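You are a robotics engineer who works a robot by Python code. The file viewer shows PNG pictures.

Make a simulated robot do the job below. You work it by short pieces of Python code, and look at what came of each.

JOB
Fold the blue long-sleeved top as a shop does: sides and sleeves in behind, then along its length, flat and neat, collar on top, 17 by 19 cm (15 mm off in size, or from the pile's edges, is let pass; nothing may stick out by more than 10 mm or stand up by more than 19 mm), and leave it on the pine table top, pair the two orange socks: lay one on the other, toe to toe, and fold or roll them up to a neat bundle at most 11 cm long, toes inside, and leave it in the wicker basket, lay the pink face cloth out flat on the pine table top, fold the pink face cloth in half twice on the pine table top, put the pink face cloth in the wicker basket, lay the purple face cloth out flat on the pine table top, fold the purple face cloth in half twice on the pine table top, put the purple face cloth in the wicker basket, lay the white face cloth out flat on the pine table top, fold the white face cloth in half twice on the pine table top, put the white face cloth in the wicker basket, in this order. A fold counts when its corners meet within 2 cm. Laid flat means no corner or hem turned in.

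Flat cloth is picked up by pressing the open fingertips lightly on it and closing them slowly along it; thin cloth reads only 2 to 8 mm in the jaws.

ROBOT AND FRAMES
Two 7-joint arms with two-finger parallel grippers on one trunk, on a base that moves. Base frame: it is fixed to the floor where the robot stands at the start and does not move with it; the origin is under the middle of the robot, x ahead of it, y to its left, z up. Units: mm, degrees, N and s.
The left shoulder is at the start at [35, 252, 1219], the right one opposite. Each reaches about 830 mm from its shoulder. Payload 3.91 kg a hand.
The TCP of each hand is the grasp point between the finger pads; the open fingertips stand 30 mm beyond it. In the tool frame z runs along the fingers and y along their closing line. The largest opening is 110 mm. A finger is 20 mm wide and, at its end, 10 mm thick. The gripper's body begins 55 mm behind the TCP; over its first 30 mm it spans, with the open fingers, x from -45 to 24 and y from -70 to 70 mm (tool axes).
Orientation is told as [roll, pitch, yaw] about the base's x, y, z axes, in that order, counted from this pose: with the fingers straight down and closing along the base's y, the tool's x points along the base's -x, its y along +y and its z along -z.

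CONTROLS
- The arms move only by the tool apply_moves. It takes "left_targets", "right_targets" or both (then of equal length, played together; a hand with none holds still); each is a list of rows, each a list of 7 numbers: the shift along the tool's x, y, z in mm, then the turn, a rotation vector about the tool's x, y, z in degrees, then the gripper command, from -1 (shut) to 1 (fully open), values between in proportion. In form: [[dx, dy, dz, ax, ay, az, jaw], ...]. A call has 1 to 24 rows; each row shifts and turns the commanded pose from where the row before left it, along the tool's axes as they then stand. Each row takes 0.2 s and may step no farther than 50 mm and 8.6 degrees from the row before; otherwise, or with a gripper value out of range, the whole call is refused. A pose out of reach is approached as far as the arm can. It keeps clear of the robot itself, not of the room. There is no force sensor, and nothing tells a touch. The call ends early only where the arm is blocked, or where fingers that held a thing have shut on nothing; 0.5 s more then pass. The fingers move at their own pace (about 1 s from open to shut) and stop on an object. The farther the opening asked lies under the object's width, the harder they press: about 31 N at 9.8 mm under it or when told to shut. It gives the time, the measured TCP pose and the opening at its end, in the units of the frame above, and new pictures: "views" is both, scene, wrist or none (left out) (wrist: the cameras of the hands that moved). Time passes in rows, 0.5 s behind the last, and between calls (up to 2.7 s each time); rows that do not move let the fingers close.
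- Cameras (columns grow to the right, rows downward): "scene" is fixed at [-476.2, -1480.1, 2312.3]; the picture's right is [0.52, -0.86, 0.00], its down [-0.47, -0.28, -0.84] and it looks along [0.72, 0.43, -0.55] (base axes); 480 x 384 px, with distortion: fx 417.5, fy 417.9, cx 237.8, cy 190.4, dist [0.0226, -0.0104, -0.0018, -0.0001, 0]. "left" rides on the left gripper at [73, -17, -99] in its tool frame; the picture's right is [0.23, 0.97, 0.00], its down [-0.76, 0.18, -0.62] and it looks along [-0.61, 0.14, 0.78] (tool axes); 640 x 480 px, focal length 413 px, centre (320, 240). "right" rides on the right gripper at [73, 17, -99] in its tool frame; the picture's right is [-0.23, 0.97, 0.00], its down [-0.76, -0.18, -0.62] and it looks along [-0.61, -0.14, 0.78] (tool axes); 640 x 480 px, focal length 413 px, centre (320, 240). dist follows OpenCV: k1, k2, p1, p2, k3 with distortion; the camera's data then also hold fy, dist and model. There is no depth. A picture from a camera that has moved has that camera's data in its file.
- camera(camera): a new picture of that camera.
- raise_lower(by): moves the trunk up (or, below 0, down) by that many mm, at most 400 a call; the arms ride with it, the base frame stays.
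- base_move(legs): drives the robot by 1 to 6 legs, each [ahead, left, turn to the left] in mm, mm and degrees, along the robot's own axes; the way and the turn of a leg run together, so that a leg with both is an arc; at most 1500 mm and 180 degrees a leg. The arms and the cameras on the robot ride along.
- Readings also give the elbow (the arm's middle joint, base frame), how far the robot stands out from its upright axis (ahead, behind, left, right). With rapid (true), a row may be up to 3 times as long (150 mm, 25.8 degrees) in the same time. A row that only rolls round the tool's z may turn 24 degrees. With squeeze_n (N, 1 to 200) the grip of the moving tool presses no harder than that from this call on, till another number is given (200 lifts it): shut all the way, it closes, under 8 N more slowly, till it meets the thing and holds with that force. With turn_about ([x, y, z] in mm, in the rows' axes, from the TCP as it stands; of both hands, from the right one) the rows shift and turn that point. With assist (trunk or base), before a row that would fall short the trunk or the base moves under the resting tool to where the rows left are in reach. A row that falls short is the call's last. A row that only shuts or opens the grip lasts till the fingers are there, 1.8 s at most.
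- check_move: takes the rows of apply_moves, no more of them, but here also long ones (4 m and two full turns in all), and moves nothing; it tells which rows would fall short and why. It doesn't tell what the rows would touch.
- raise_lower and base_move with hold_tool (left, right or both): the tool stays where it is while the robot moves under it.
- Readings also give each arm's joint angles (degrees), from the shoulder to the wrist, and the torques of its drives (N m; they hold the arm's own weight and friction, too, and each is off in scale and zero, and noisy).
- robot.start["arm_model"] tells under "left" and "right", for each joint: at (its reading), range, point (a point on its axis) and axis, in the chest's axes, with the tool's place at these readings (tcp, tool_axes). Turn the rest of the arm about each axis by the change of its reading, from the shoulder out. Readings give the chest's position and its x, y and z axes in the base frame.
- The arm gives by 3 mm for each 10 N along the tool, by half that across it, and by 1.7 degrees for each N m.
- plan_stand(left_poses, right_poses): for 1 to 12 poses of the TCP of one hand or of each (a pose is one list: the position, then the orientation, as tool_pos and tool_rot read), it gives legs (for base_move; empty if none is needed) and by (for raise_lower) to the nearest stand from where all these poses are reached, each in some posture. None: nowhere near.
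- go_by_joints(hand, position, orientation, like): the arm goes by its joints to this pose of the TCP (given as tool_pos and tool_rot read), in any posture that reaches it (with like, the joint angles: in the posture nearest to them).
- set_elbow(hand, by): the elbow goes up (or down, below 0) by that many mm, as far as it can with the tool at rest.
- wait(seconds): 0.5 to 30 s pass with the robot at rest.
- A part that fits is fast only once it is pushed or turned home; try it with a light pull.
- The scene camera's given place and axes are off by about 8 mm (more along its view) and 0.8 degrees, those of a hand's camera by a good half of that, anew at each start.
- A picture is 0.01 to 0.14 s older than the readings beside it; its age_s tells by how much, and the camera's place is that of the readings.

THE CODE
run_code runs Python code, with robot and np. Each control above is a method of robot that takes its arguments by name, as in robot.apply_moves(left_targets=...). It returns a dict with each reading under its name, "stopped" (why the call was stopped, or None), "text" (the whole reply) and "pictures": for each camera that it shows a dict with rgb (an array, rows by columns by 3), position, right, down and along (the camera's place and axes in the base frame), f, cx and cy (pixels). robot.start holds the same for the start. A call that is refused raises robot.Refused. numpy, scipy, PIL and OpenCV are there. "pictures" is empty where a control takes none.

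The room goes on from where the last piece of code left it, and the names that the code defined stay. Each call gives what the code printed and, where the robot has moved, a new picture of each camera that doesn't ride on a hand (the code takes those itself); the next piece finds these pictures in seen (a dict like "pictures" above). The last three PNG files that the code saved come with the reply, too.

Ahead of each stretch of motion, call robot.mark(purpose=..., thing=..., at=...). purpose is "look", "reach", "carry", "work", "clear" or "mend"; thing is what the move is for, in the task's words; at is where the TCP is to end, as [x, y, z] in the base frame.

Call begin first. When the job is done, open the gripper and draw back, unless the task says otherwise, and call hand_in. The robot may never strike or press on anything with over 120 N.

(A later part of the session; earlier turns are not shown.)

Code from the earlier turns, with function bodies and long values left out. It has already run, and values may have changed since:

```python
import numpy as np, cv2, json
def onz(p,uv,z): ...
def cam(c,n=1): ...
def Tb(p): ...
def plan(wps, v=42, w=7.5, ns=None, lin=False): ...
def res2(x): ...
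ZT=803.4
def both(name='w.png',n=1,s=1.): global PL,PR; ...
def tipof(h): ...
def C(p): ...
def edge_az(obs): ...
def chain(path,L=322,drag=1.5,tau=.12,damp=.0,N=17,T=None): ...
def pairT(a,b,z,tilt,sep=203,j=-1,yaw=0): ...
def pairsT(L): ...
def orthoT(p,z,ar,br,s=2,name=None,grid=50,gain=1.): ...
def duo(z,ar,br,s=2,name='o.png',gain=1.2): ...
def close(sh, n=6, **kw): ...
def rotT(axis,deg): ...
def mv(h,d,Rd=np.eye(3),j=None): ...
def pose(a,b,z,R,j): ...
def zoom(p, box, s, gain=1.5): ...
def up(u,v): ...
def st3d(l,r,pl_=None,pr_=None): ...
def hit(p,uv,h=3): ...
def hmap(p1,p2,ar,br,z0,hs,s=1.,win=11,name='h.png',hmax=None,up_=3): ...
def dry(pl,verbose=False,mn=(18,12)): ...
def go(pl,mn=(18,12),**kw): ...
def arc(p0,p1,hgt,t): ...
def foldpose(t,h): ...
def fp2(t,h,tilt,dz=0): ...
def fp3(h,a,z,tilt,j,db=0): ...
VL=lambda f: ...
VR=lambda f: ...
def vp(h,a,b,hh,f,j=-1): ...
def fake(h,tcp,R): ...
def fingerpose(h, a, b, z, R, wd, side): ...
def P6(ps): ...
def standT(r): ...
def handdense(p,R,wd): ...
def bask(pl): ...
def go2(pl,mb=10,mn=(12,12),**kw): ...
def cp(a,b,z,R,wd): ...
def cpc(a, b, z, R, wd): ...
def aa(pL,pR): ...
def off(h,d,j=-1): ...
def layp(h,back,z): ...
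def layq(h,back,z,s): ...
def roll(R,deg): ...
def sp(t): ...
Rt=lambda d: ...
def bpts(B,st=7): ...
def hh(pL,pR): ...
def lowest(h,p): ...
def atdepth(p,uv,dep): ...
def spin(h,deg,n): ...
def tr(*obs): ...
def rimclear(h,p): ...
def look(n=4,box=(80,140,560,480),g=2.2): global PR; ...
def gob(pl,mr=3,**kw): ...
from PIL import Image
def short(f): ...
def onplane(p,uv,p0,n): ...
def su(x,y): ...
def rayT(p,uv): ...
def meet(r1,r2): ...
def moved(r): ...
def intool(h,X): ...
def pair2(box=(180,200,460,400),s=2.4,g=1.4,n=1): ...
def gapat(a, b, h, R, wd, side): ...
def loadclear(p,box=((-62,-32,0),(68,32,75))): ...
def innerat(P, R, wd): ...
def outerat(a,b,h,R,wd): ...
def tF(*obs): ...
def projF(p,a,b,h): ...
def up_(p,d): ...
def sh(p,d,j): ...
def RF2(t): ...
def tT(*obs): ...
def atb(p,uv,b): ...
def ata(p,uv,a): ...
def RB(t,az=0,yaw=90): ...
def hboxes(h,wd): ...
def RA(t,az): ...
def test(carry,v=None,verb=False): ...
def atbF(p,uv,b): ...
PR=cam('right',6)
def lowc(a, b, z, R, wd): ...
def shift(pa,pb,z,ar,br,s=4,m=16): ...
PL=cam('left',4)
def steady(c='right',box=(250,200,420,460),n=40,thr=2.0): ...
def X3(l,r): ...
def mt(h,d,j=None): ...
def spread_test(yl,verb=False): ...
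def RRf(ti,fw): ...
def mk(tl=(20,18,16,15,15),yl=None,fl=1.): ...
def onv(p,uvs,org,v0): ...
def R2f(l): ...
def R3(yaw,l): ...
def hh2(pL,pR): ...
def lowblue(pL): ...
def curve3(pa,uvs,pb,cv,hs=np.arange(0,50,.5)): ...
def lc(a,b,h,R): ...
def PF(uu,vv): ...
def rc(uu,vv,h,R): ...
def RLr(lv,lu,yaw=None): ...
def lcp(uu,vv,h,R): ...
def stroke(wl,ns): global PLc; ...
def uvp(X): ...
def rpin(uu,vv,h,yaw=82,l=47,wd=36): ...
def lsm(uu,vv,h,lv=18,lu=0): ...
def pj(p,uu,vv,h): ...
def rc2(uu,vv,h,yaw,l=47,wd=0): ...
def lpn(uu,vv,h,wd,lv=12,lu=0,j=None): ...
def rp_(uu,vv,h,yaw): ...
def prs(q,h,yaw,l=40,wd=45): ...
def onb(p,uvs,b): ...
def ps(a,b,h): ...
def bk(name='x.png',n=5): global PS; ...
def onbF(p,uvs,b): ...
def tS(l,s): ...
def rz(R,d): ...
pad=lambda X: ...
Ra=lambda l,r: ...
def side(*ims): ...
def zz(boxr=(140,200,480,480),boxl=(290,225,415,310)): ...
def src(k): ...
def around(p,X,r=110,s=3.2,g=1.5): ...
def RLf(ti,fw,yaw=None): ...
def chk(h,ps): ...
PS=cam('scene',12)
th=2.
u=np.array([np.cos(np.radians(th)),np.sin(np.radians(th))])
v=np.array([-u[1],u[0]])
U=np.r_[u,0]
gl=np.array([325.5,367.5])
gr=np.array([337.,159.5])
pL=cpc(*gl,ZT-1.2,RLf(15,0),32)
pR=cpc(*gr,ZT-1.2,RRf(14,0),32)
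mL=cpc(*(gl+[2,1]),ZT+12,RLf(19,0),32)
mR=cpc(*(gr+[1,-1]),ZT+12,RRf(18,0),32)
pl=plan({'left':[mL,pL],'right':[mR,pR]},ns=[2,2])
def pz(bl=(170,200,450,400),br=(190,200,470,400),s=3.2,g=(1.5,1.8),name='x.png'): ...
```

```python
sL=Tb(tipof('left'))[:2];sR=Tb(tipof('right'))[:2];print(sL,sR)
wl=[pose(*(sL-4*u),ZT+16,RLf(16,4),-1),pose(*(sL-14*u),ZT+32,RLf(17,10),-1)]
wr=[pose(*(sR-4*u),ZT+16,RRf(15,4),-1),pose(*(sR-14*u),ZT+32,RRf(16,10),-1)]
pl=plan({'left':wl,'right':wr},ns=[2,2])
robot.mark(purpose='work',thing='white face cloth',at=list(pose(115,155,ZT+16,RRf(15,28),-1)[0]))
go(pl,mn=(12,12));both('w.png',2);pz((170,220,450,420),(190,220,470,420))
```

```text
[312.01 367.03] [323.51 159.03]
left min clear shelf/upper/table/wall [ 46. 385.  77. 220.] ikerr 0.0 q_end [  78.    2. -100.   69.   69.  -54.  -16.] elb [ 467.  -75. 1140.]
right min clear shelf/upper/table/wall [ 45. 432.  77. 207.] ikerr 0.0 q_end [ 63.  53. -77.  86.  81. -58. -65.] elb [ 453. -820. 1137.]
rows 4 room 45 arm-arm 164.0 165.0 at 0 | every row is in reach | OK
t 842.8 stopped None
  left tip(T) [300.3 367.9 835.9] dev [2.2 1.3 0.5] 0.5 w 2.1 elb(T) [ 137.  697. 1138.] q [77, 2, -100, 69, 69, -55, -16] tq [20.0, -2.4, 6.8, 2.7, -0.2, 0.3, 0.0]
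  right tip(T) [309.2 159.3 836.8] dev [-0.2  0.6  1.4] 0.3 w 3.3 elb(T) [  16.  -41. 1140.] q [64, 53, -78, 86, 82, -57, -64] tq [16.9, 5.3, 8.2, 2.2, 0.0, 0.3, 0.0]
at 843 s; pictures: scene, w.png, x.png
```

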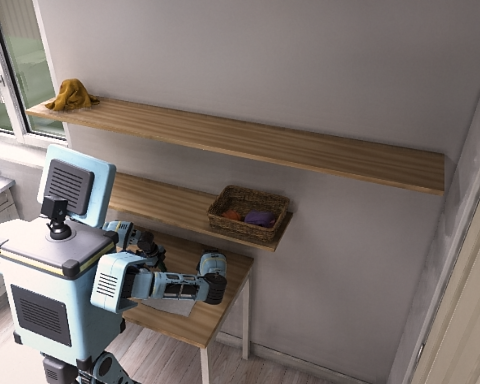

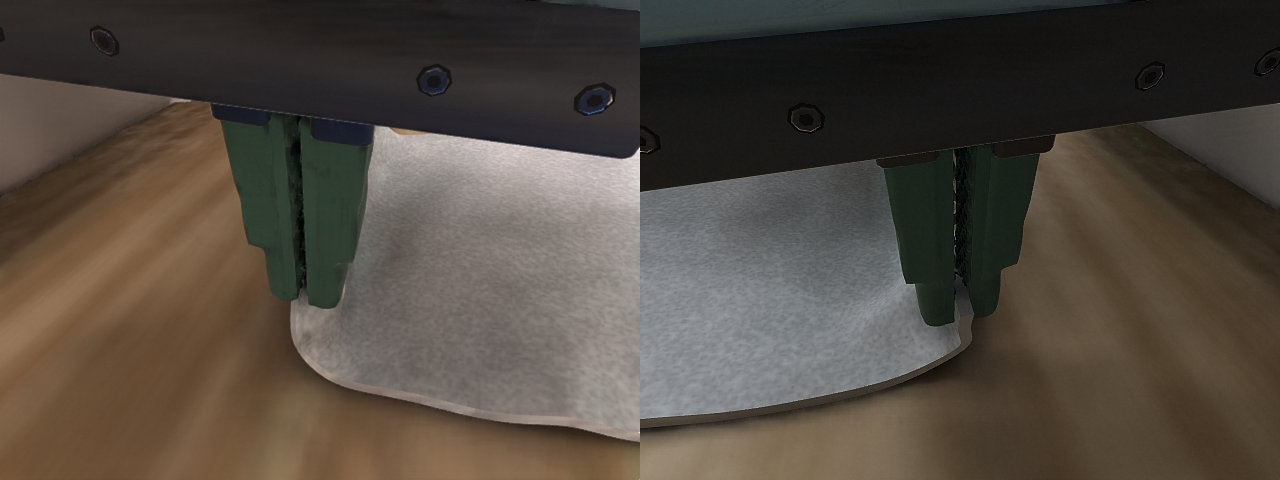

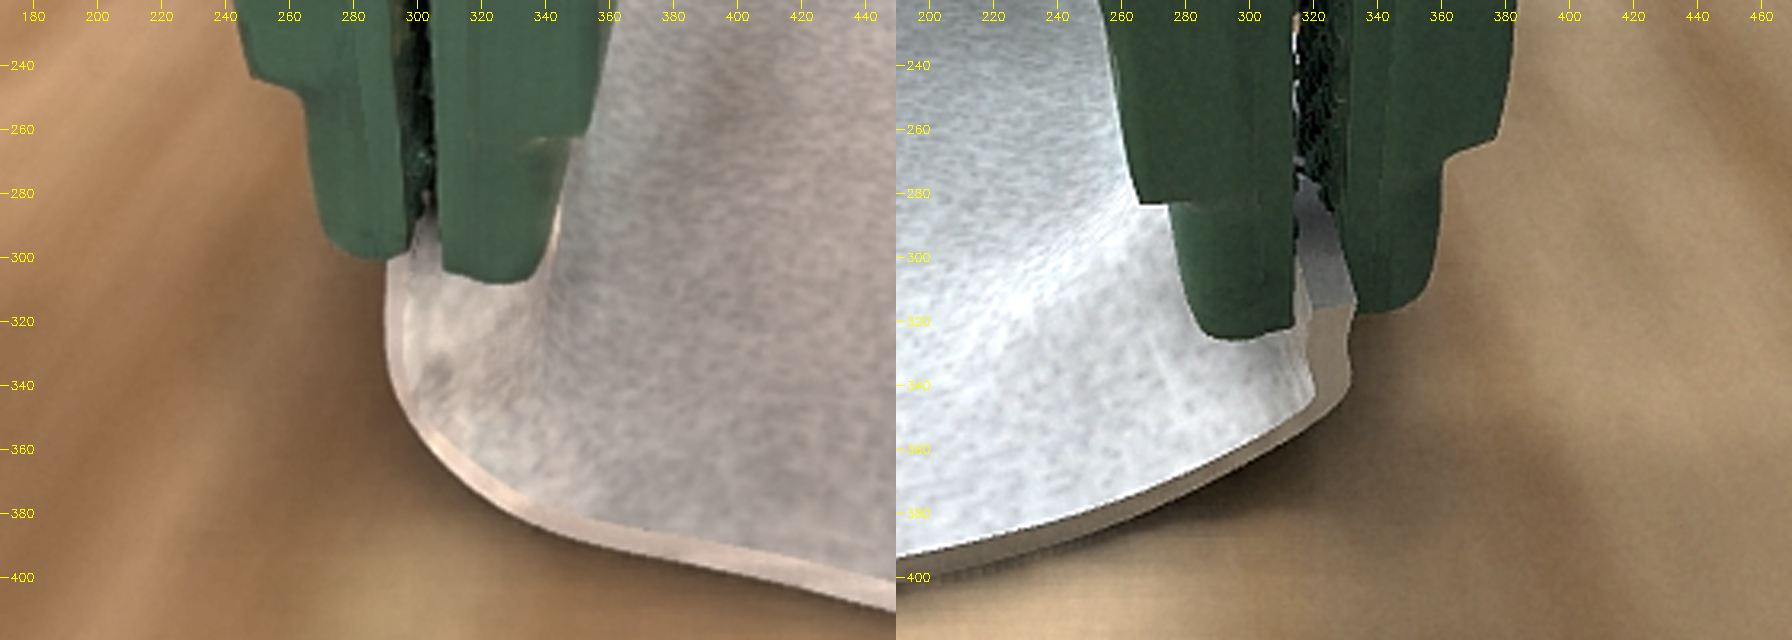

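```python
NLc=np.array([95.,383.4]);NRc=np.array([105.,136.])
eL=NLc+np.array([3.,-12.]);eR=NRc+np.array([4.,26.])
cL=sL-36*u;cR=sR-36*u
prof=[(0,52,17),(0.22,78,25),(0.47,84,28),(0.70,64,28),(0.87,40,28),(1,16,28)]
wl=[pose(*(cL+(eL-cL)*f_),ZT+h_,RLf(18,fw),-1) for f_,h_,fw in prof]
wr=[pose(*(cR+(eR-cR)*f_),ZT+h_,RRf(16,fw),-1) for f_,h_,fw in prof]
pl=plan({'left':wl,'right':wr},v=[20,24,24,24,20,14]);dry(pl,True,mn=(12,12))
```

```text
[293. 375. 864.] [ 53. 387.  93. 251.   0.] [  77.    3. -100.   70.   69.  -55.  -16.] [ 138.  697. 1137.]
[278. 375. 875.] [ 65. 380.  98. 270.   0.] [  79.    5. -102.   78.   61.  -54.   -7.] [ 141.  711. 1144.]
[260. 375. 888.] [ 82. 374. 105. 292.   0.] [  80.    7. -103.   86.   53.  -56.    2.] [ 142.  721. 1150.]
[240. 375. 901.] [100. 369. 113. 317.   0.] [  81.    8. -104.   94.   46.  -60.    9.] [ 144.  727. 1154.]
[218. 376. 908.] [109. 369. 116. 342.   0.] [  81.    8. -105.  100.   40.  -64.   15.] [ 144.  730. 1154.]
[194. 377. 912.] [111. 373. 117. 368.   0.] [  80.    8. -106.  105.   36.  -68.   19.] [ 142.  730. 1151.]
[171. 377. 912.] [112. 378. 115. 392.   0.] [  80.    8. -107.  108.   33.  -71.   23.] [ 141.  728. 1145.]
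[150. 378. 901.] [116. 390. 104. 404.   0.] [  78.    7. -109.  110.   30.  -73.   25.] [ 137.  725. 1134.]
[131. 379. 888.] [121. 403.  91. 409.   0.] [  76.    6. -110.  111.   27.  -75.   27.] [ 132.  721. 1123.]
[115. 379. 875.] [127. 415.  79. 414.   0.] [  74.    6. -112.  112.   25.  -76.   29.] [ 127.  718. 1112.]
[103. 380. 864.] [133. 426.  67. 419.   0.] [  72.    5. -113.  112.   22.  -76.   31.] [ 122.  715. 1102.]
[ 92. 380. 854.] [139. 435.  57. 423.   0.] [  70.    5. -114.  112.   21.  -77.   32.] [ 118.  712. 1094.]
[ 84. 380. 845.] [144. 443.  48. 428.   0.] [  69.    4. -115.  111.   19.  -77.   33.] [ 113.  710. 1087.]
left min clear shelf/upper/table/wall [ 53. 369.  48. 251.] ikerr 0.3 q_end [  69.    4. -115.  111.   19.  -77.   33.] elb [ 441.  -64. 1087.]
[305. 150. 864.] [ 45. 431.  94. 236.   0.] [ 64.  53. -78.  86.  81. -57. -64.] [  16.  -40. 1140.]
[290. 149. 876.] [ 53. 432. 100. 255.   0.] [ 63.  58. -78.  94.  77. -53. -60.] [  -4.  -57. 1148.]
[272. 149. 888.] [ 69. 433. 106. 278.   0.] [ 62.  62. -78. 102.  72. -50. -55.] [ -24.  -73. 1157.]
[252. 150. 901.] [ 92. 435. 114. 303.   0.] [ 60.  67. -78. 109.  66. -47. -50.] [ -45.  -86. 1167.]
[230. 150. 909.] [109. 443. 117. 328.   0.] [ 58.  71. -78. 116.  59. -44. -44.] [ -65.  -97. 1176.]
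[206. 151. 912.] [128. 452. 118. 354.   0.] [ 56.  74. -78. 121.  53. -42. -40.] [ -82. -104. 1184.]
[183. 151. 912.] [150. 462. 116. 378.   0.] [ 53.  77. -79. 125.  48. -40. -35.] [ -97. -110. 1191.]
[161. 152. 901.] [174. 478. 105. 400.   0.] [ 50.  79. -80. 128.  42. -39. -31.] [-107. -113. 1193.]
[142. 152. 888.] [197. 491.  93. 419.   0.] [ 47.  80. -81. 129.  36. -37. -27.] [-114. -114. 1193.]
[127. 153. 876.] [217. 501.  80. 435.   0.] [ 44.  80. -82. 129.  30. -36. -23.] [-119. -115. 1191.]
[114. 153. 864.] [234. 505.  69. 448.   0.] [ 42.  80. -82. 129.  25. -35. -20.] [-122. -115. 1189.]
[104. 153. 854.] [248. 509.  59. 458.   0.] [ 40.  80. -83. 129.  21. -34. -17.] [-125. -114. 1186.]
[ 96. 153. 845.] [260. 510.  49. 466.   0.] [ 38.  80. -83. 129.  17. -33. -15.] [-126. -114. 1182.]
right min clear shelf/upper/table/wall [ 45. 431.  49. 236.] ikerr 0.0 q_end [ 38.  80. -83. 129.  17. -33. -15.] elb [ 325. -914. 1182.]
rows 12 room 48 arm-arm 170.0 171.0 at 0 | every row is in reach | OK
at 843 s; pictures: scene
```

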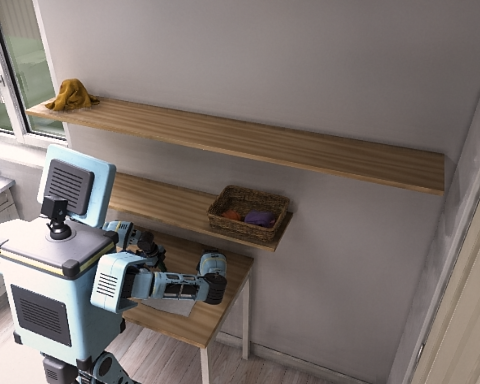

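```python
pl=plan({'left':wl[:5],'right':wr[:5]},v=[18,22,22,22,18])
go(pl,mn=(12,12));both('w.png',3);duo(ZT+4,(50,300),(90,430),2.4,gain=1.15)
```

```text
left min clear shelf/upper/table/wall [ 53. 368.  72. 251.] ikerr 0.0 q_end [  73.    5. -113.  112.   23.  -76.   30.] elb [ 451.  -57. 1106.]
right min clear shelf/upper/table/wall [ 45. 431.  73. 236.] ikerr 0.0 q_end [ 43.  80. -82. 129.  27. -35. -21.] elb [ 330. -914. 1190.]
rows 11 room 51 arm-arm 170.0 171.0 at 0 | every row is in reach | OK
t 845.8 stopped None
  left tip(T) [123.7 370.3 842.8] dev [ 2.4 -0.4 -0.7] 0.4 w 2.1 elb(T) [ 124.  715. 1106.] q [72, 5, -113, 111, 23, -76, 30] tq [15.0, -2.9, 6.7, 4.4, -0.6, -0.1, 0.1]
  right tip(T) [131.9 162.4 844.2] dev [-0.3  0.9  0.7] 0.1 w 3.0 elb(T) [-122. -115. 1189.] q [41, 80, -80, 130, 28, -35, -22] tq [8.5, 10.3, 5.7, 4.2, -0.2, 0.4, -0.0]
at 846 s; pictures: scene, w.png, o.png
```

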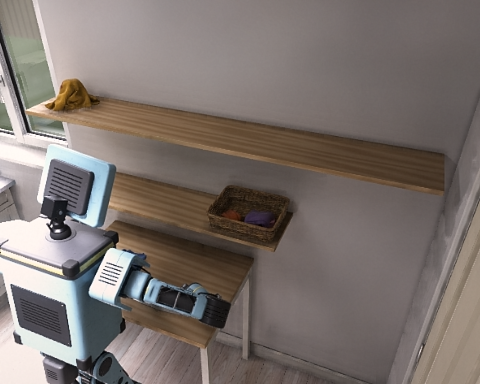

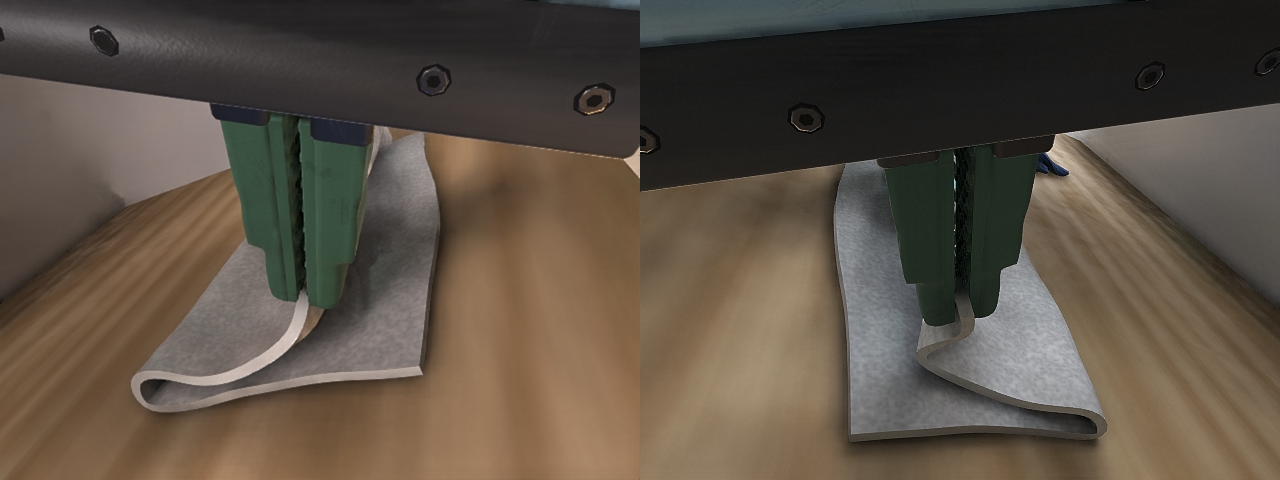

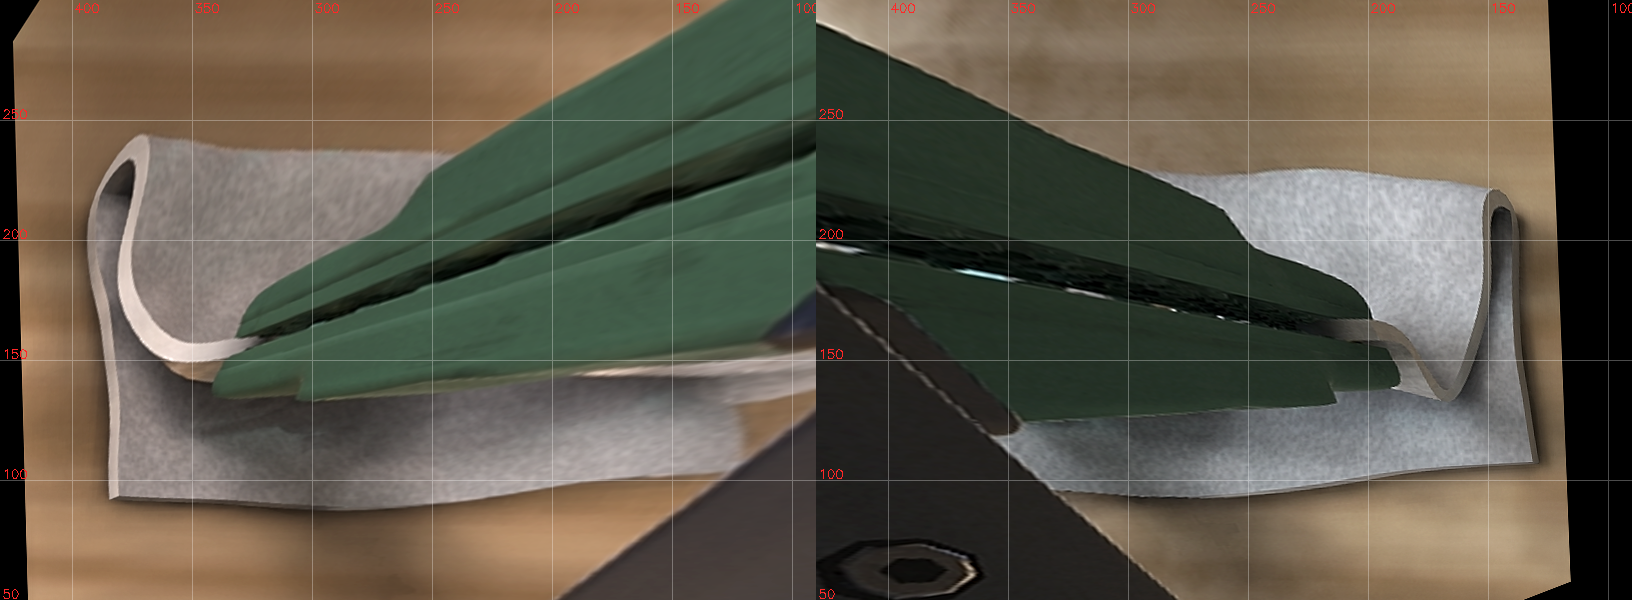

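```python
pz((110,270,450,430),(190,270,490,460),2.9)
print('NL',hit(PL,[(421,367),(422,375)],4),hit(PL,[(422,375)],0),'NR',hit(PR,[(211,434)],4),hit(PR,[(211,441)],0))
```

```text
NL [[ 92.7 381.5]
 [ 92.2 384.9]] [[ 93.6 381.4]] NR [[107.9 131.5]] [[109.1 131.7]]
at 846 s; pictures: x.png
```

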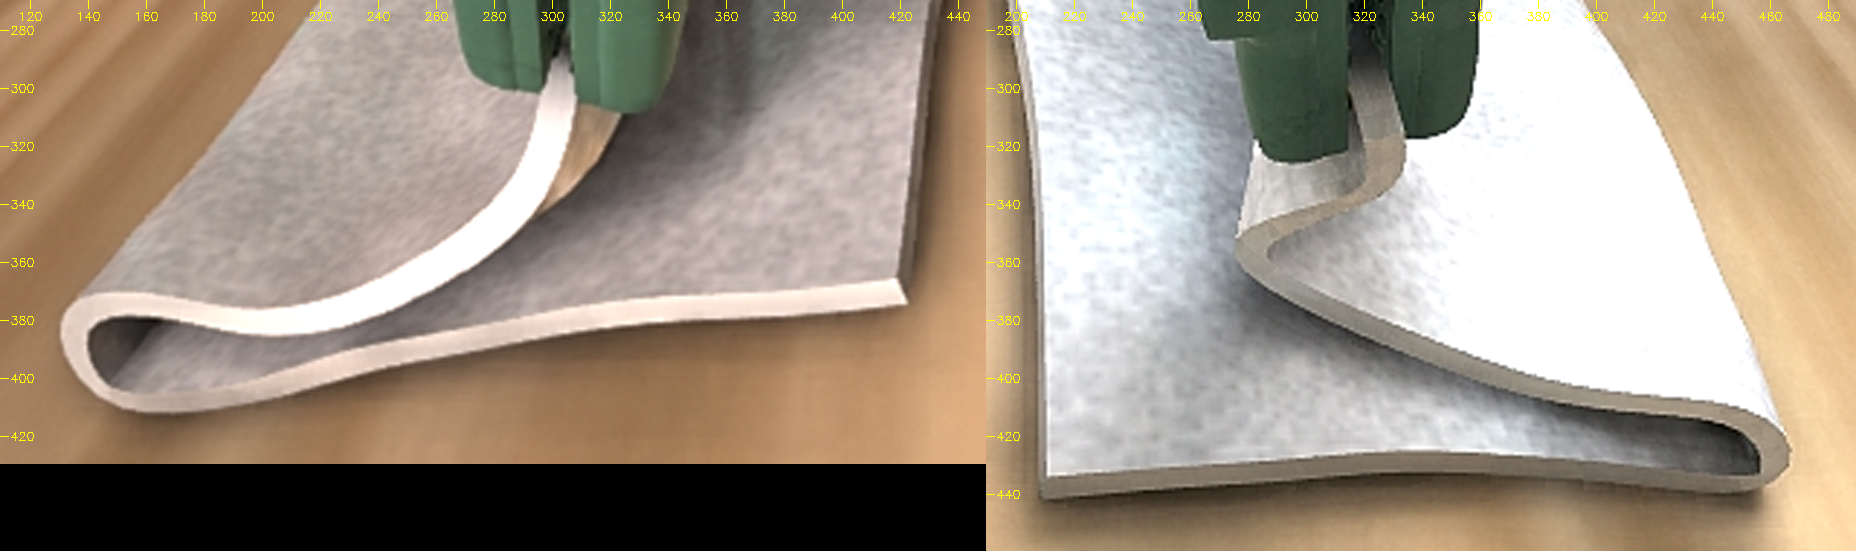

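```python
def prof_(p,uvs,b):
    o=np.array(onb(p,uvs,b));return o[:,[0,2]].tolist(),round(np.linalg.norm(np.diff(o,axis=0),axis=1).sum())
Rr=[(327,318),(327,333),(305,343),(282,355),(300,373),(345,390),(390,404),(440,411),(462,425),(452,436),(400,433),(350,428),(280,433),(211,437)]
for b_ in (138,142,146): print(b_,prof_(PR,Rr,b_),prof_(PR,Rr[:9],b_)[1])
Ll=[(302,295),(298,325),(275,355),(235,376),(200,381),(160,375),(135,385),(160,408),(230,396),(320,378),(421,371)]
for b_ in (380,384,388): print(b_,prof_(PL,Ll,b_),prof_(PL,Ll[:7],b_)[1])
print(hit(PR,[(452,439),(400,437),(350,432),(280,437)],0),hit(PL,[(160,412),(230,400),(320,382)],0))
```

```text
138 ([[127.0, 54.0], [129.0, 48.0], [125.0, 43.0], [120.0, 36.0], [129.0, 30.0], [147.0, 25.0], [168.0, 21.0], [191.0, 20.0], [207.0, 13.0], [207.0, 6.0], [182.0, 4.0], [159.0, 4.0], [134.0, -2.0], [111.0, -8.0]], 217) 113
142 ([[129.0, 50.0], [132.0, 45.0], [127.0, 39.0], [122.0, 32.0], [131.0, 25.0], [151.0, 20.0], [172.0, 16.0], [196.0, 15.0], [213.0, 8.0], [213.0, 0.0], [187.0, -1.0], [163.0, -1.0], [137.0, -8.0], [113.0, -14.0]], 228) 118
146 ([[132.0, 47.0], [135.0, 41.0], [129.0, 35.0], [124.0, 28.0], [134.0, 21.0], [154.0, 15.0], [177.0, 11.0], [202.0, 10.0], [219.0, 3.0], [220.0, -6.0], [192.0, -7.0], [167.0, -7.0], [140.0, -14.0], [114.0, -21.0]], 241) 124
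380 ([[122.0, 42.0], [130.0, 29.0], [147.0, 16.0], [172.0, 7.0], [192.0, 6.0], [211.0, 12.0], [232.0, 7.0], [229.0, -10.0], [182.0, -5.0], [134.0, 1.0], [94.0, 0.0]], 278) 125
384 ([[120.0, 44.0], [127.0, 32.0], [143.0, 20.0], [167.0, 11.0], [186.0, 10.0], [205.0, 16.0], [225.0, 11.0], [222.0, -5.0], [177.0, -1.0], [130.0, 6.0], [92.0, 5.0]], 266) 119
388 ([[117.0, 47.0], [124.0, 36.0], [139.0, 24.0], [162.0, 15.0], [181.0, 14.0], [199.0, 20.0], [218.0, 16.0], [215.0, -0.0], [172.0, 4.0], [127.0, 10.0], [91.0, 9.0]], 255) 114
[[212.6 140.7]
 [185.1 139.3]
 [162.1 139.4]
 [133.  135. ]] [[212.6 390.5]
 [175.  386.5]
 [133.8 380.9]]
at 846 s; pictures: none, as the robot has not moved
```

```python
PRt_=[(142,161.5,82,26),(178,161,112,22),(216,161,116,20),(236,161,96,22),(220,161,70,28),(190,160.5,52,33),(160,160,39,35),(138,160,30,35)]
PLt_=[(131,371.5,78,26),(165,372.5,106,22),(203,373,110,20),(223,373,96,22),(207,373,76,26),(177,373,62,28),(147,373,47,28),(123,373,33,28)]
wr=[pose(a_,b_,ZT+h_,RRf(16,fw),-1) for a_,b_,h_,fw in PRt_]
wl=[pose(a_,b_,ZT+h_,RLf(18,fw),-1) for a_,b_,h_,fw in PLt_]
pl=plan({'left':wl,'right':wr},v=[22,24,22,18,18,20,18,15])
robot.mark(purpose='mend',thing='white face cloth',at=list(wr[-1][0]))
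go(pl,mn=(12,12));both('w.png',3);pz((110,270,450,430),(190,270,520,460),2.8)
```

```text
left min clear shelf/upper/table/wall [103. 356.  65. 346.] ikerr 0.0 q_end [  71.    6. -112.  111.   22.  -76.   29.] elb [ 446.  -53. 1098.]
right min clear shelf/upper/table/wall [ 91. 412.  51. 330.] ikerr 0.2 q_end [ 31.  79. -75. 128.   9. -32. -11.] elb [ 320. -914. 1178.]
rows 15 room 51 arm-arm 173.0 174.0 at 0 | every row is in reach | OK
t 849.2 stopped None
  left tip(T) [125.7 372.6 836.9] dev [ 2.6 -0.4  0.5] 0.2 w 2.1 elb(T) [ 119.  720. 1098.] q [71, 6, -112, 111, 22, -76, 28] tq [14.6, -3.3, 6.4, 4.4, -0.4, -0.1, 0.0]
  right tip(T) [137.5 160.1 834.2] dev [-0.4  0.1  0.9] 0.2 w 3.0 elb(T) [-131. -114. 1179.] q [31, 79, -75, 128, 10, -32, -11] tq [8.3, 11.4, 6.0, 3.8, -0.3, 0.2, -0.0]
at 849 s; pictures: scene, w.png, x.png
```

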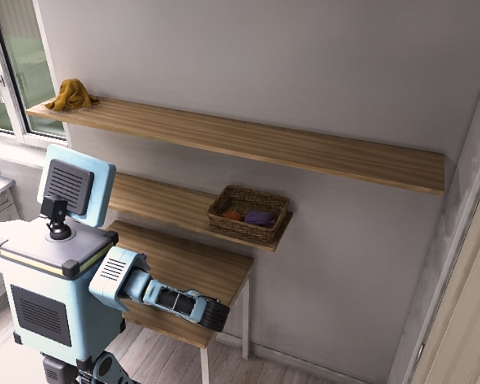

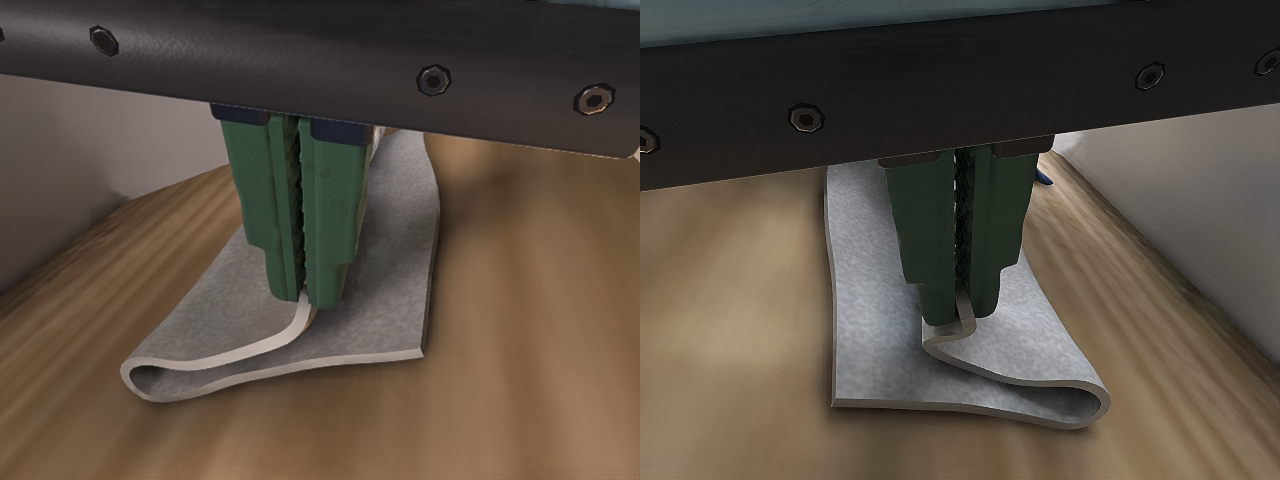

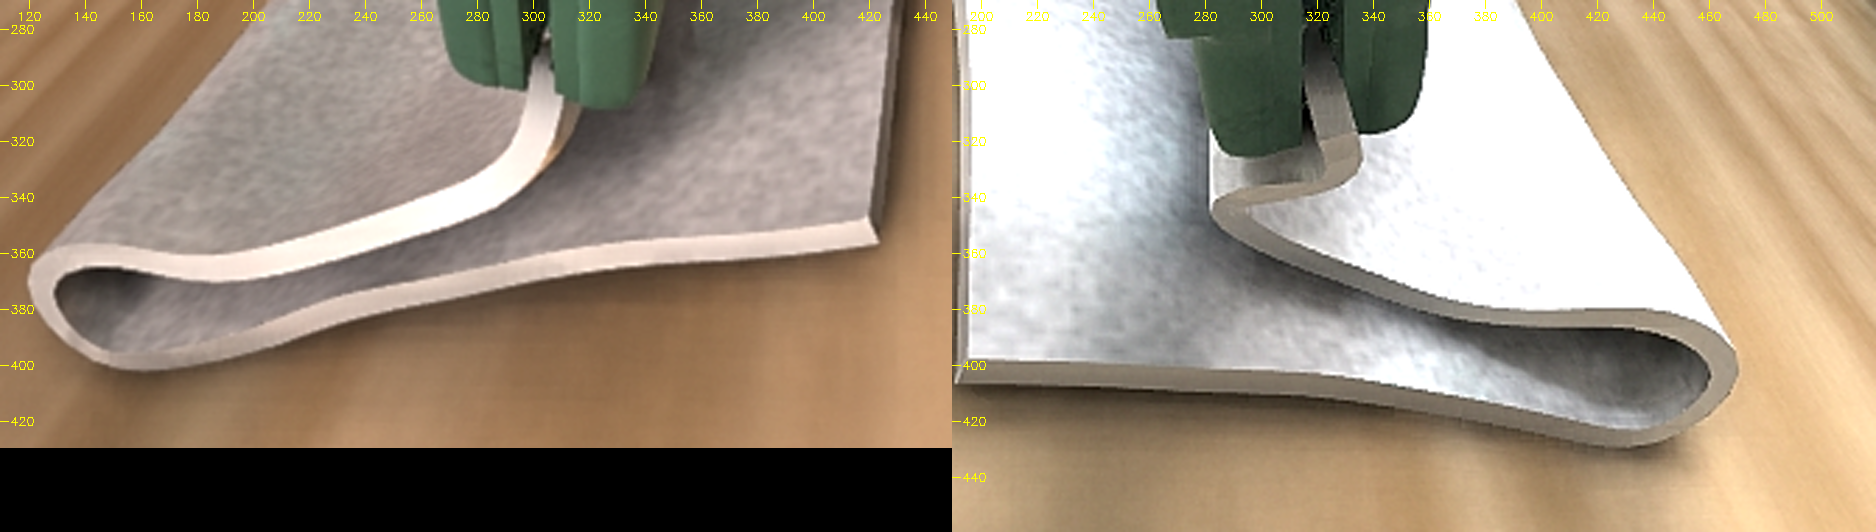

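```python
print('NL',hit(PL,[(421,349)],4),hit(PL,[(423,356)],0),'NR',hit(PR,[(194,399)],4),hit(PR,[(192,406)],0))
print(hit(PR,[(432,429),(380,420),(320,410),(250,408)],0).tolist(),hit(PL,[(160,402),(230,382),(320,366)],0).tolist())
Rr=[(327,318),(331,328),(310,338),(287,345),(310,361),(365,379),(400,383),(440,384),(465,400),(455,417),(430,426),(380,416),(320,406),(250,404),(193,402)]
for b_ in (136,140,144): print(b_,prof_(PR,Rr,b_),prof_(PR,Rr[:9],b_)[1])
Ll=[(302,295),(298,322),(283,338),(235,355),(190,365),(145,360),(124,372),(135,391),(160,398),(230,378),(320,362),(422,352)]
for b_ in (384,388): print(b_,prof_(PL,Ll,b_),prof_(PL,Ll[:7],b_)[1])
```

```text
NL [[ 93.  381.6]] [[ 93.6 381. ]] NR [[107.5 131.1]] [[108.4 131.7]]
[[212.6, 141.2], [184.0, 140.4], [155.7, 139.4], [127.6, 134.8]] [[210.1, 392.4], [175.4, 384.7], [133.8, 380.9]]
136 ([[131.0, 43.0], [135.0, 40.0], [131.0, 34.0], [126.0, 29.0], [136.0, 25.0], [159.0, 24.0], [172.0, 26.0], [188.0, 30.0], [205.0, 26.0], [209.0, 16.0], [202.0, 8.0], [177.0, 7.0], [151.0, 6.0], [128.0, 0.0], [110.0, -4.0]], 215) 100
140 ([[134.0, 40.0], [138.0, 37.0], [134.0, 31.0], [128.0, 25.0], [139.0, 21.0], [163.0, 20.0], [177.0, 22.0], [194.0, 26.0], [211.0, 22.0], [215.0, 11.0], [208.0, 3.0], [182.0, 3.0], [155.0, 1.0], [130.0, -5.0], [112.0, -9.0]], 225) 105
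144 ([[137.0, 37.0], [141.0, 34.0], [136.0, 27.0], [131.0, 22.0], [142.0, 17.0], [167.0, 16.0], [182.0, 18.0], [199.0, 23.0], [218.0, 18.0], [222.0, 7.0], [214.0, -2.0], [187.0, -2.0], [159.0, -3.0], [133.0, -10.0], [114.0, -14.0]], 235) 110
384 ([[123.0, 37.0], [130.0, 26.0], [140.0, 19.0], [165.0, 14.0], [190.0, 12.0], [212.0, 18.0], [230.0, 12.0], [234.0, -1.0], [222.0, -7.0], [175.0, 2.0], [131.0, 5.0], [92.0, 5.0]], 276) 118
388 ([[121.0, 39.0], [127.0, 29.0], [136.0, 23.0], [160.0, 18.0], [185.0, 15.0], [206.0, 21.0], [223.0, 16.0], [227.0, 3.0], [215.0, -3.0], [170.0, 6.0], [128.0, 9.0], [91.0, 9.0]], 264) 112
at 849 s; pictures: none, as the robot has not moved
```

```python
wr=[pose(122,159.5,ZT+23,RRf(16,35),-1),pose(109,159,ZT+16,RRf(16,35),-1)]
wl=[pose(108,373,ZT+24,RLf(18,28),-1),pose(96,373,ZT+15,RLf(18,28),-1)]
pl=plan({'left':wl,'right':wr},ns=[2,2])
robot.mark(purpose='work',thing='white face cloth',at=list(wr[-1][0]))
go(pl,mn=(12,12));both('w.png',3);pz((90,250,420,400),(230,250,560,420),2.8)
```

```text
left min clear shelf/upper/table/wall [138. 431.  47. 423.] ikerr 0.2 q_end [  67.    5. -114.  111.   18.  -78.   31.] elb [ 436.  -61. 1080.]
right min clear shelf/upper/table/wall [245. 510.  37. 449.] ikerr 0.3 q_end [ 25.  80. -75. 129.  -2. -31.  -3.] elb [ 310. -917. 1179.]
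rows 4 room 37 arm-arm 177.0 177.0 at 0 | every row is in reach | OK
t 850.4 stopped None
  left tip(T) [ 99.7 372.2 818.7] dev [ 3.7 -0.9  0.3] 0.3 w 2.1 elb(T) [ 109.  715. 1080.] q [67, 5, -114, 111, 18, -77, 31] tq [13.6, -3.6, 6.0, 5.2, -0.3, -0.2, 0.0]
  right tip(T) [108.4 159.6 819.8] dev [-0.5  0.6  0.5] 0.2 w 3.0 elb(T) [-140. -115. 1179.] q [25, 80, -74, 129, -1, -31, -4] tq [7.1, 12.7, 4.6, 4.7, -0.3, 0.0, -0.1]
at 850 s; pictures: scene, w.png, x.png
```

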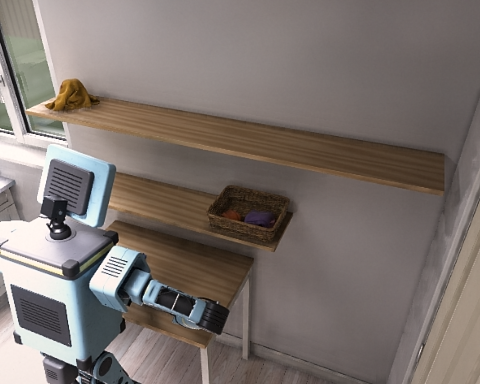

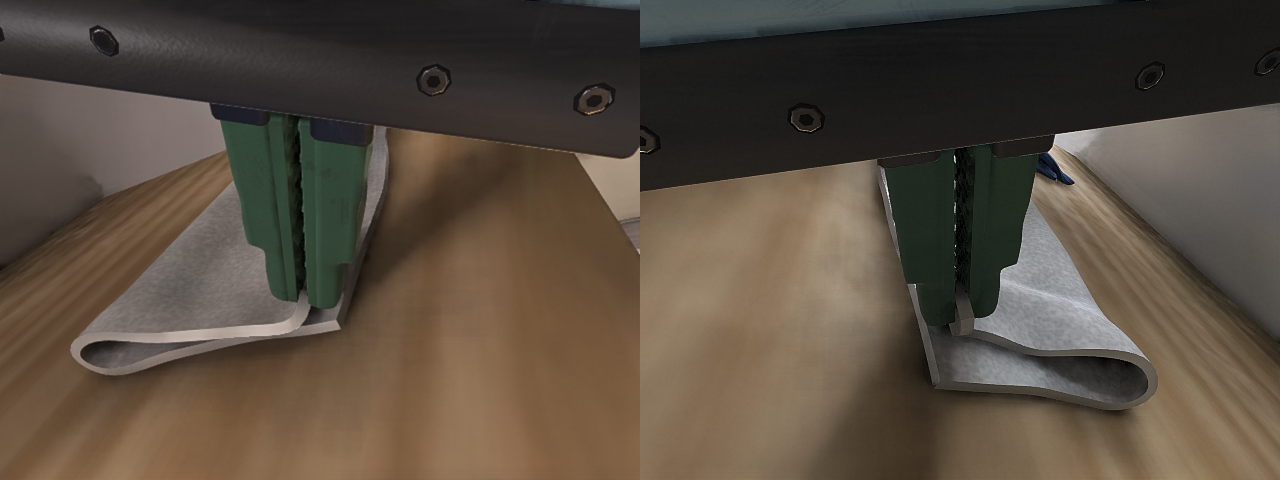

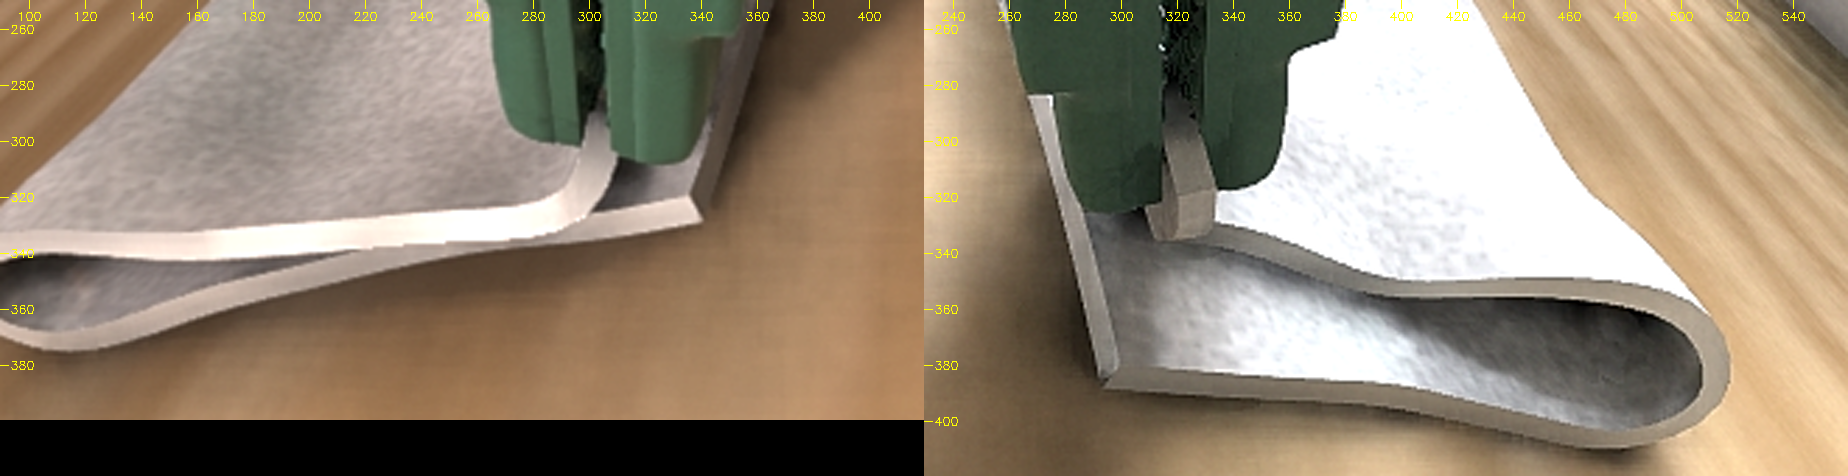

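```python
print('NL',hit(PL,[(337,321)],4),hit(PL,[(340,329)],0),'NR',hit(PR,[(299,379)],4),hit(PR,[(293,387)],0))
print('L top edge',hit(PL,[(285,322),(220,327),(160,332)],9).tolist(),'bottom',hit(PL,[(280,337),(220,346),(120,375)],0).tolist())
for h_ in (9,13): print('R top edge',hit(PR,[(336,329),(365,338),(400,349)],h_).tolist())
print('R bottom',hit(PR,[(340,391),(400,396),(475,410)],0).tolist())
print(onb(PR,[(518,378),(470,349)],142),onb(PL,[(71,350),(100,331)],390))
Image.fromarray(zoom(PR,(270,270,420,400),7,1.5)).save('x.png')
```

```text
NL [[ 91.  382.2]] [[ 91.6 381.9]] NR [[106.8 133.8]] [[106.8 133.7]]
L top edge [[108.5, 384.6], [139.2, 381.6], [173.6, 378.4]] bottom [[116.3, 381.7], [144.6, 382.1], [194.1, 391.7]]
R top edge [[123.5, 156.5], [137.0, 156.4], [154.6, 156.2]]
R top edge [[119.7, 151.5], [132.5, 151.4], [149.3, 151.2]]
R bottom [[125.8, 136.4], [154.7, 140.7], [198.0, 143.0]]
[[200.0, 142.0, 24.0], [166.0, 142.0, 30.0]] [[213.0, 390.0, 16.0], [187.0, 390.0, 23.0]]
at 850 s; pictures: x.png
```

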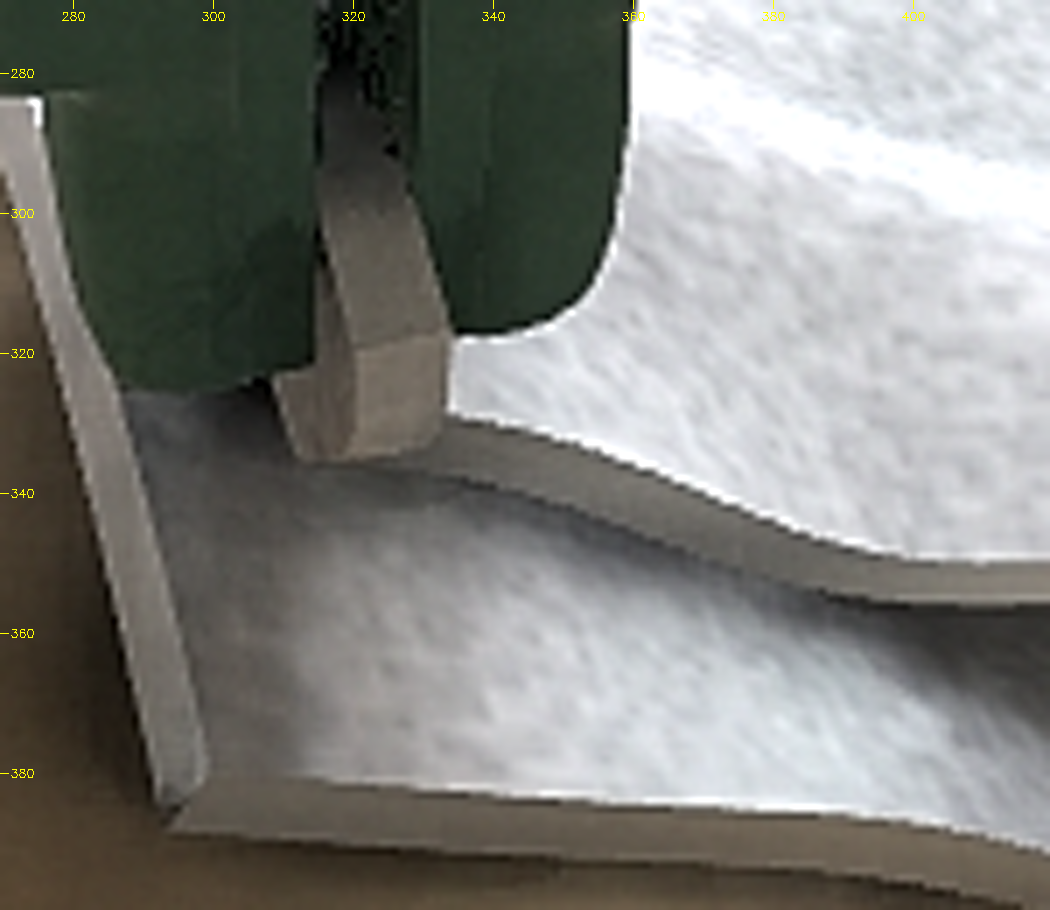

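```python
Image.fromarray(side(zoom(PR,(280,160,540,430),3.6,1.5),zoom(PL,(50,150,400,400),2.7,1.5))).save('x.png')
for uv,b_ in [((475,406),143),((503,395),144),((513,378),145),((503,360),147),((470,353),149),((440,353),150),((400,353),151),((365,342),152),((336,333),152)]:
    print(uv,onb(PR,[uv],b_),onb(PR,[uv],b_+3))
for h_ in (14,20): print(hit(PR,[(510,360),(465,315),(425,250),(395,205)],h_).tolist(),hit(PL,[(74,340),(130,290),(190,225),(230,183)],h_).tolist())
```

```text
(475, 406) [[196.0, 143.0, 2.0]] [[201.0, 146.0, -1.0]]
(503, 395) [[205.0, 144.0, 11.0]] [[210.0, 147.0, 9.0]]
(513, 378) [[202.0, 145.0, 21.0]] [[208.0, 148.0, 18.0]]
(503, 360) [[192.0, 147.0, 26.0]] [[197.0, 150.0, 24.0]]
(470, 353) [[177.0, 149.0, 23.0]] [[181.0, 152.0, 21.0]]
(440, 353) [[166.0, 150.0, 18.0]] [[169.0, 153.0, 16.0]]
(400, 353) [[151.0, 151.0, 11.0]] [[154.0, 154.0, 9.0]]
(365, 342) [[134.0, 152.0, 11.0]] [[137.0, 155.0, 8.0]]
(336, 333) [[121.0, 152.0, 11.0]] [[124.0, 155.0, 8.0]]
[[226.2, 166.6], [211.9, 192.5], [216.0, 254.5], [216.6, 315.5]] [[224.2, 380.1], [217.4, 345.0], [220.6, 276.0], [221.9, 209.8]]
[[212.3, 157.8], [199.1, 181.8], [202.8, 239.0], [203.4, 295.4]] [[208.9, 388.3], [202.6, 356.0], [205.6, 292.5], [206.8, 231.5]]
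at 850 s; pictures: x.png
```

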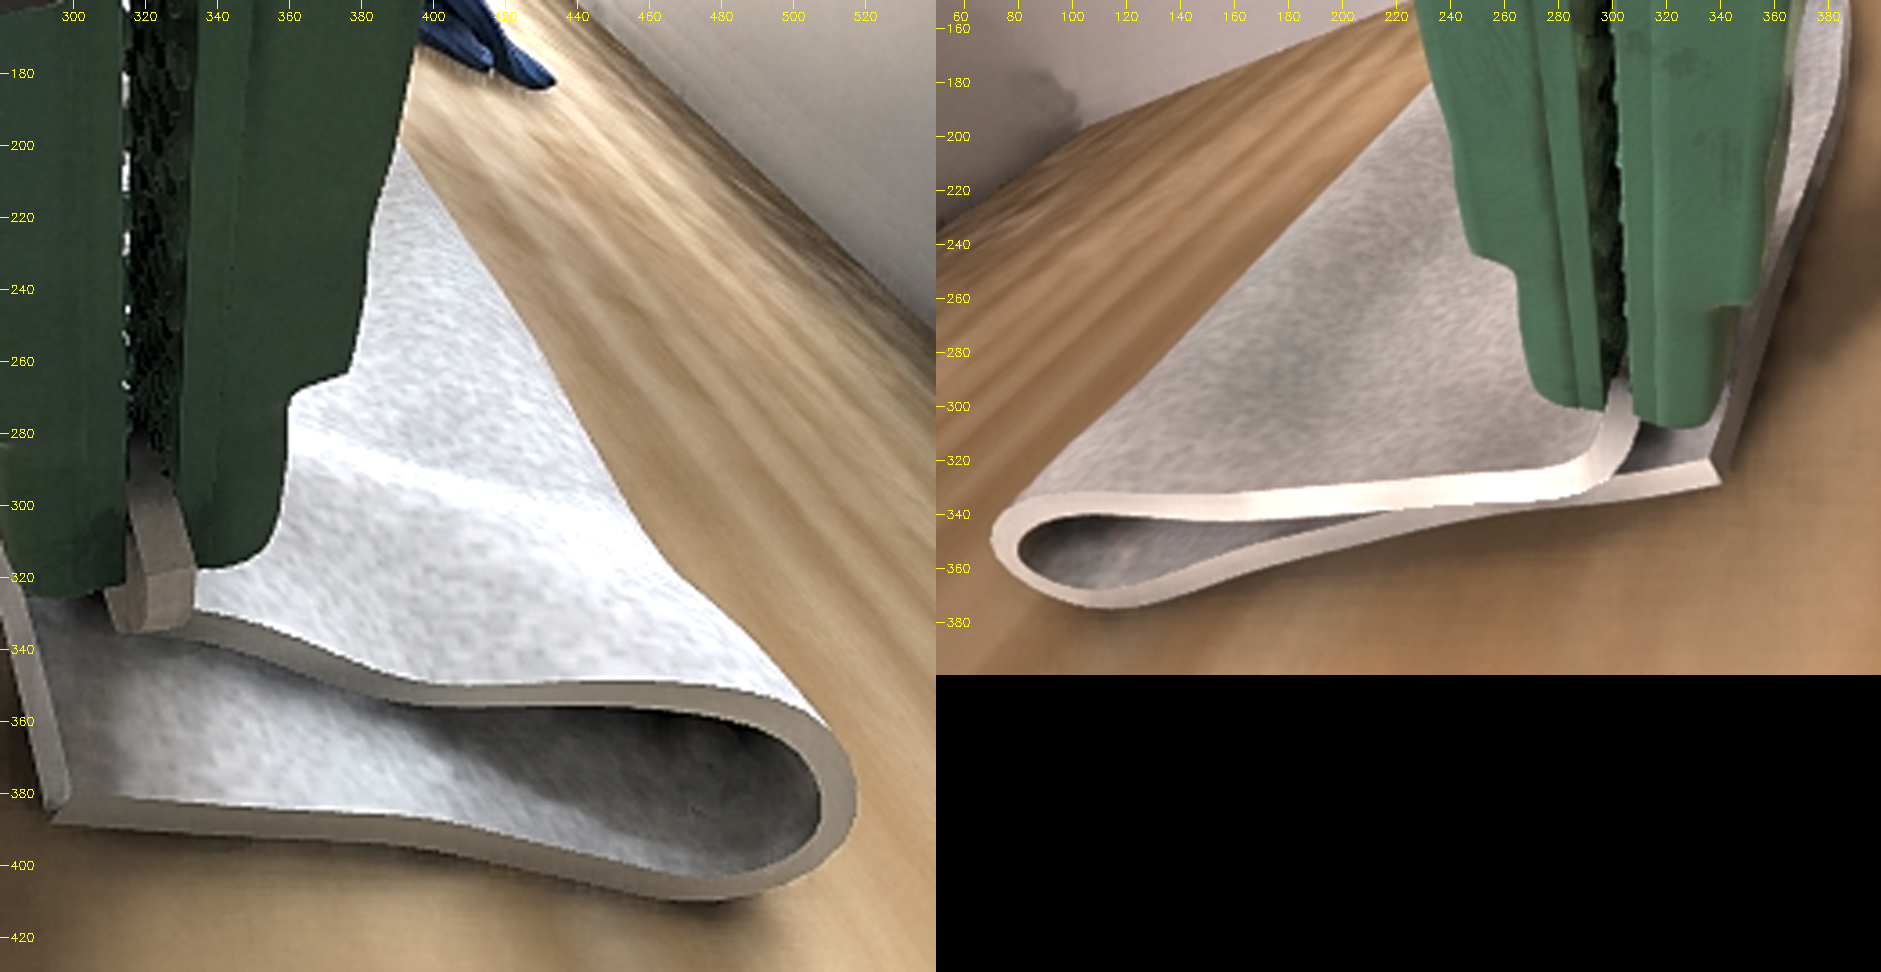

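```python
PRt_=[(126,160,50,30),(150,160,92,25),(184,159,113,22),(218,158,116,20),(236,158,96,22),(220,157.5,68,28),(190,157,49,33),(160,156,36,35),(143,155.5,29,35),(136,155,26,35)]
PLt_=[(112,373,46,27),(137,373,86,25),(171,373,107,22),(205,373,110,20),(223,373,96,22),(205,373,78,26),(170,373,63,28),(136,373,44,28),(112,373,27,28),(95,373,15,28)]
wr=[pose(a_,b_,ZT+h_,RRf(16,fw),-1) for a_,b_,h_,fw in PRt_]
wl=[pose(a_,b_,ZT+h_,RLf(18,fw),-1) for a_,b_,h_,fw in PLt_]
pl=plan({'left':wl,'right':wr},v=[22,26,24,22,18,20,22,22,18,14])
robot.mark(purpose='mend',thing='white face cloth',at=list(wr[-1][0]))
go(pl,mn=(12,12));both('w.png',3);pz((60,250,400,400),(180,250,520,450),2.75)
```

```text
left min clear shelf/upper/table/wall [103. 366.  47. 347.] ikerr 0.0 q_end [  66.    6. -113.  111.   17.  -78.   30.] elb [ 431.  -59. 1074.]
right min clear shelf/upper/table/wall [ 90. 412.  37. 331.] ikerr 0.3 q_end [ 25.  79. -69. 127.  10. -30. -12.] elb [ 314. -915. 1176.]
rows 17 room 47 arm-arm 178.0 177.0 at 2 | every row is in reach | OK
t 854.2 stopped None
  left tip(T) [ 97.9 371.5 818.7] dev [ 2.7 -1.6  0.2] 0.7 w 2.1 elb(T) [ 104.  717. 1072.] q [66, 6, -113, 111, 17, -78, 30] tq [13.1, -3.2, 5.4, 4.8, -0.1, -0.5, 0.0]
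  right tip(T) [135.6 156.5 830.3] dev [-0.3  1.4  0.9] 0.3 w 3.0 elb(T) [-138. -114. 1175.] q [24, 79, -67, 127, 10, -31, -14] tq [7.4, 12.8, 5.7, 3.6, -0.5, -0.3, -0.0]
at 854 s; pictures: scene, w.png, x.png
```

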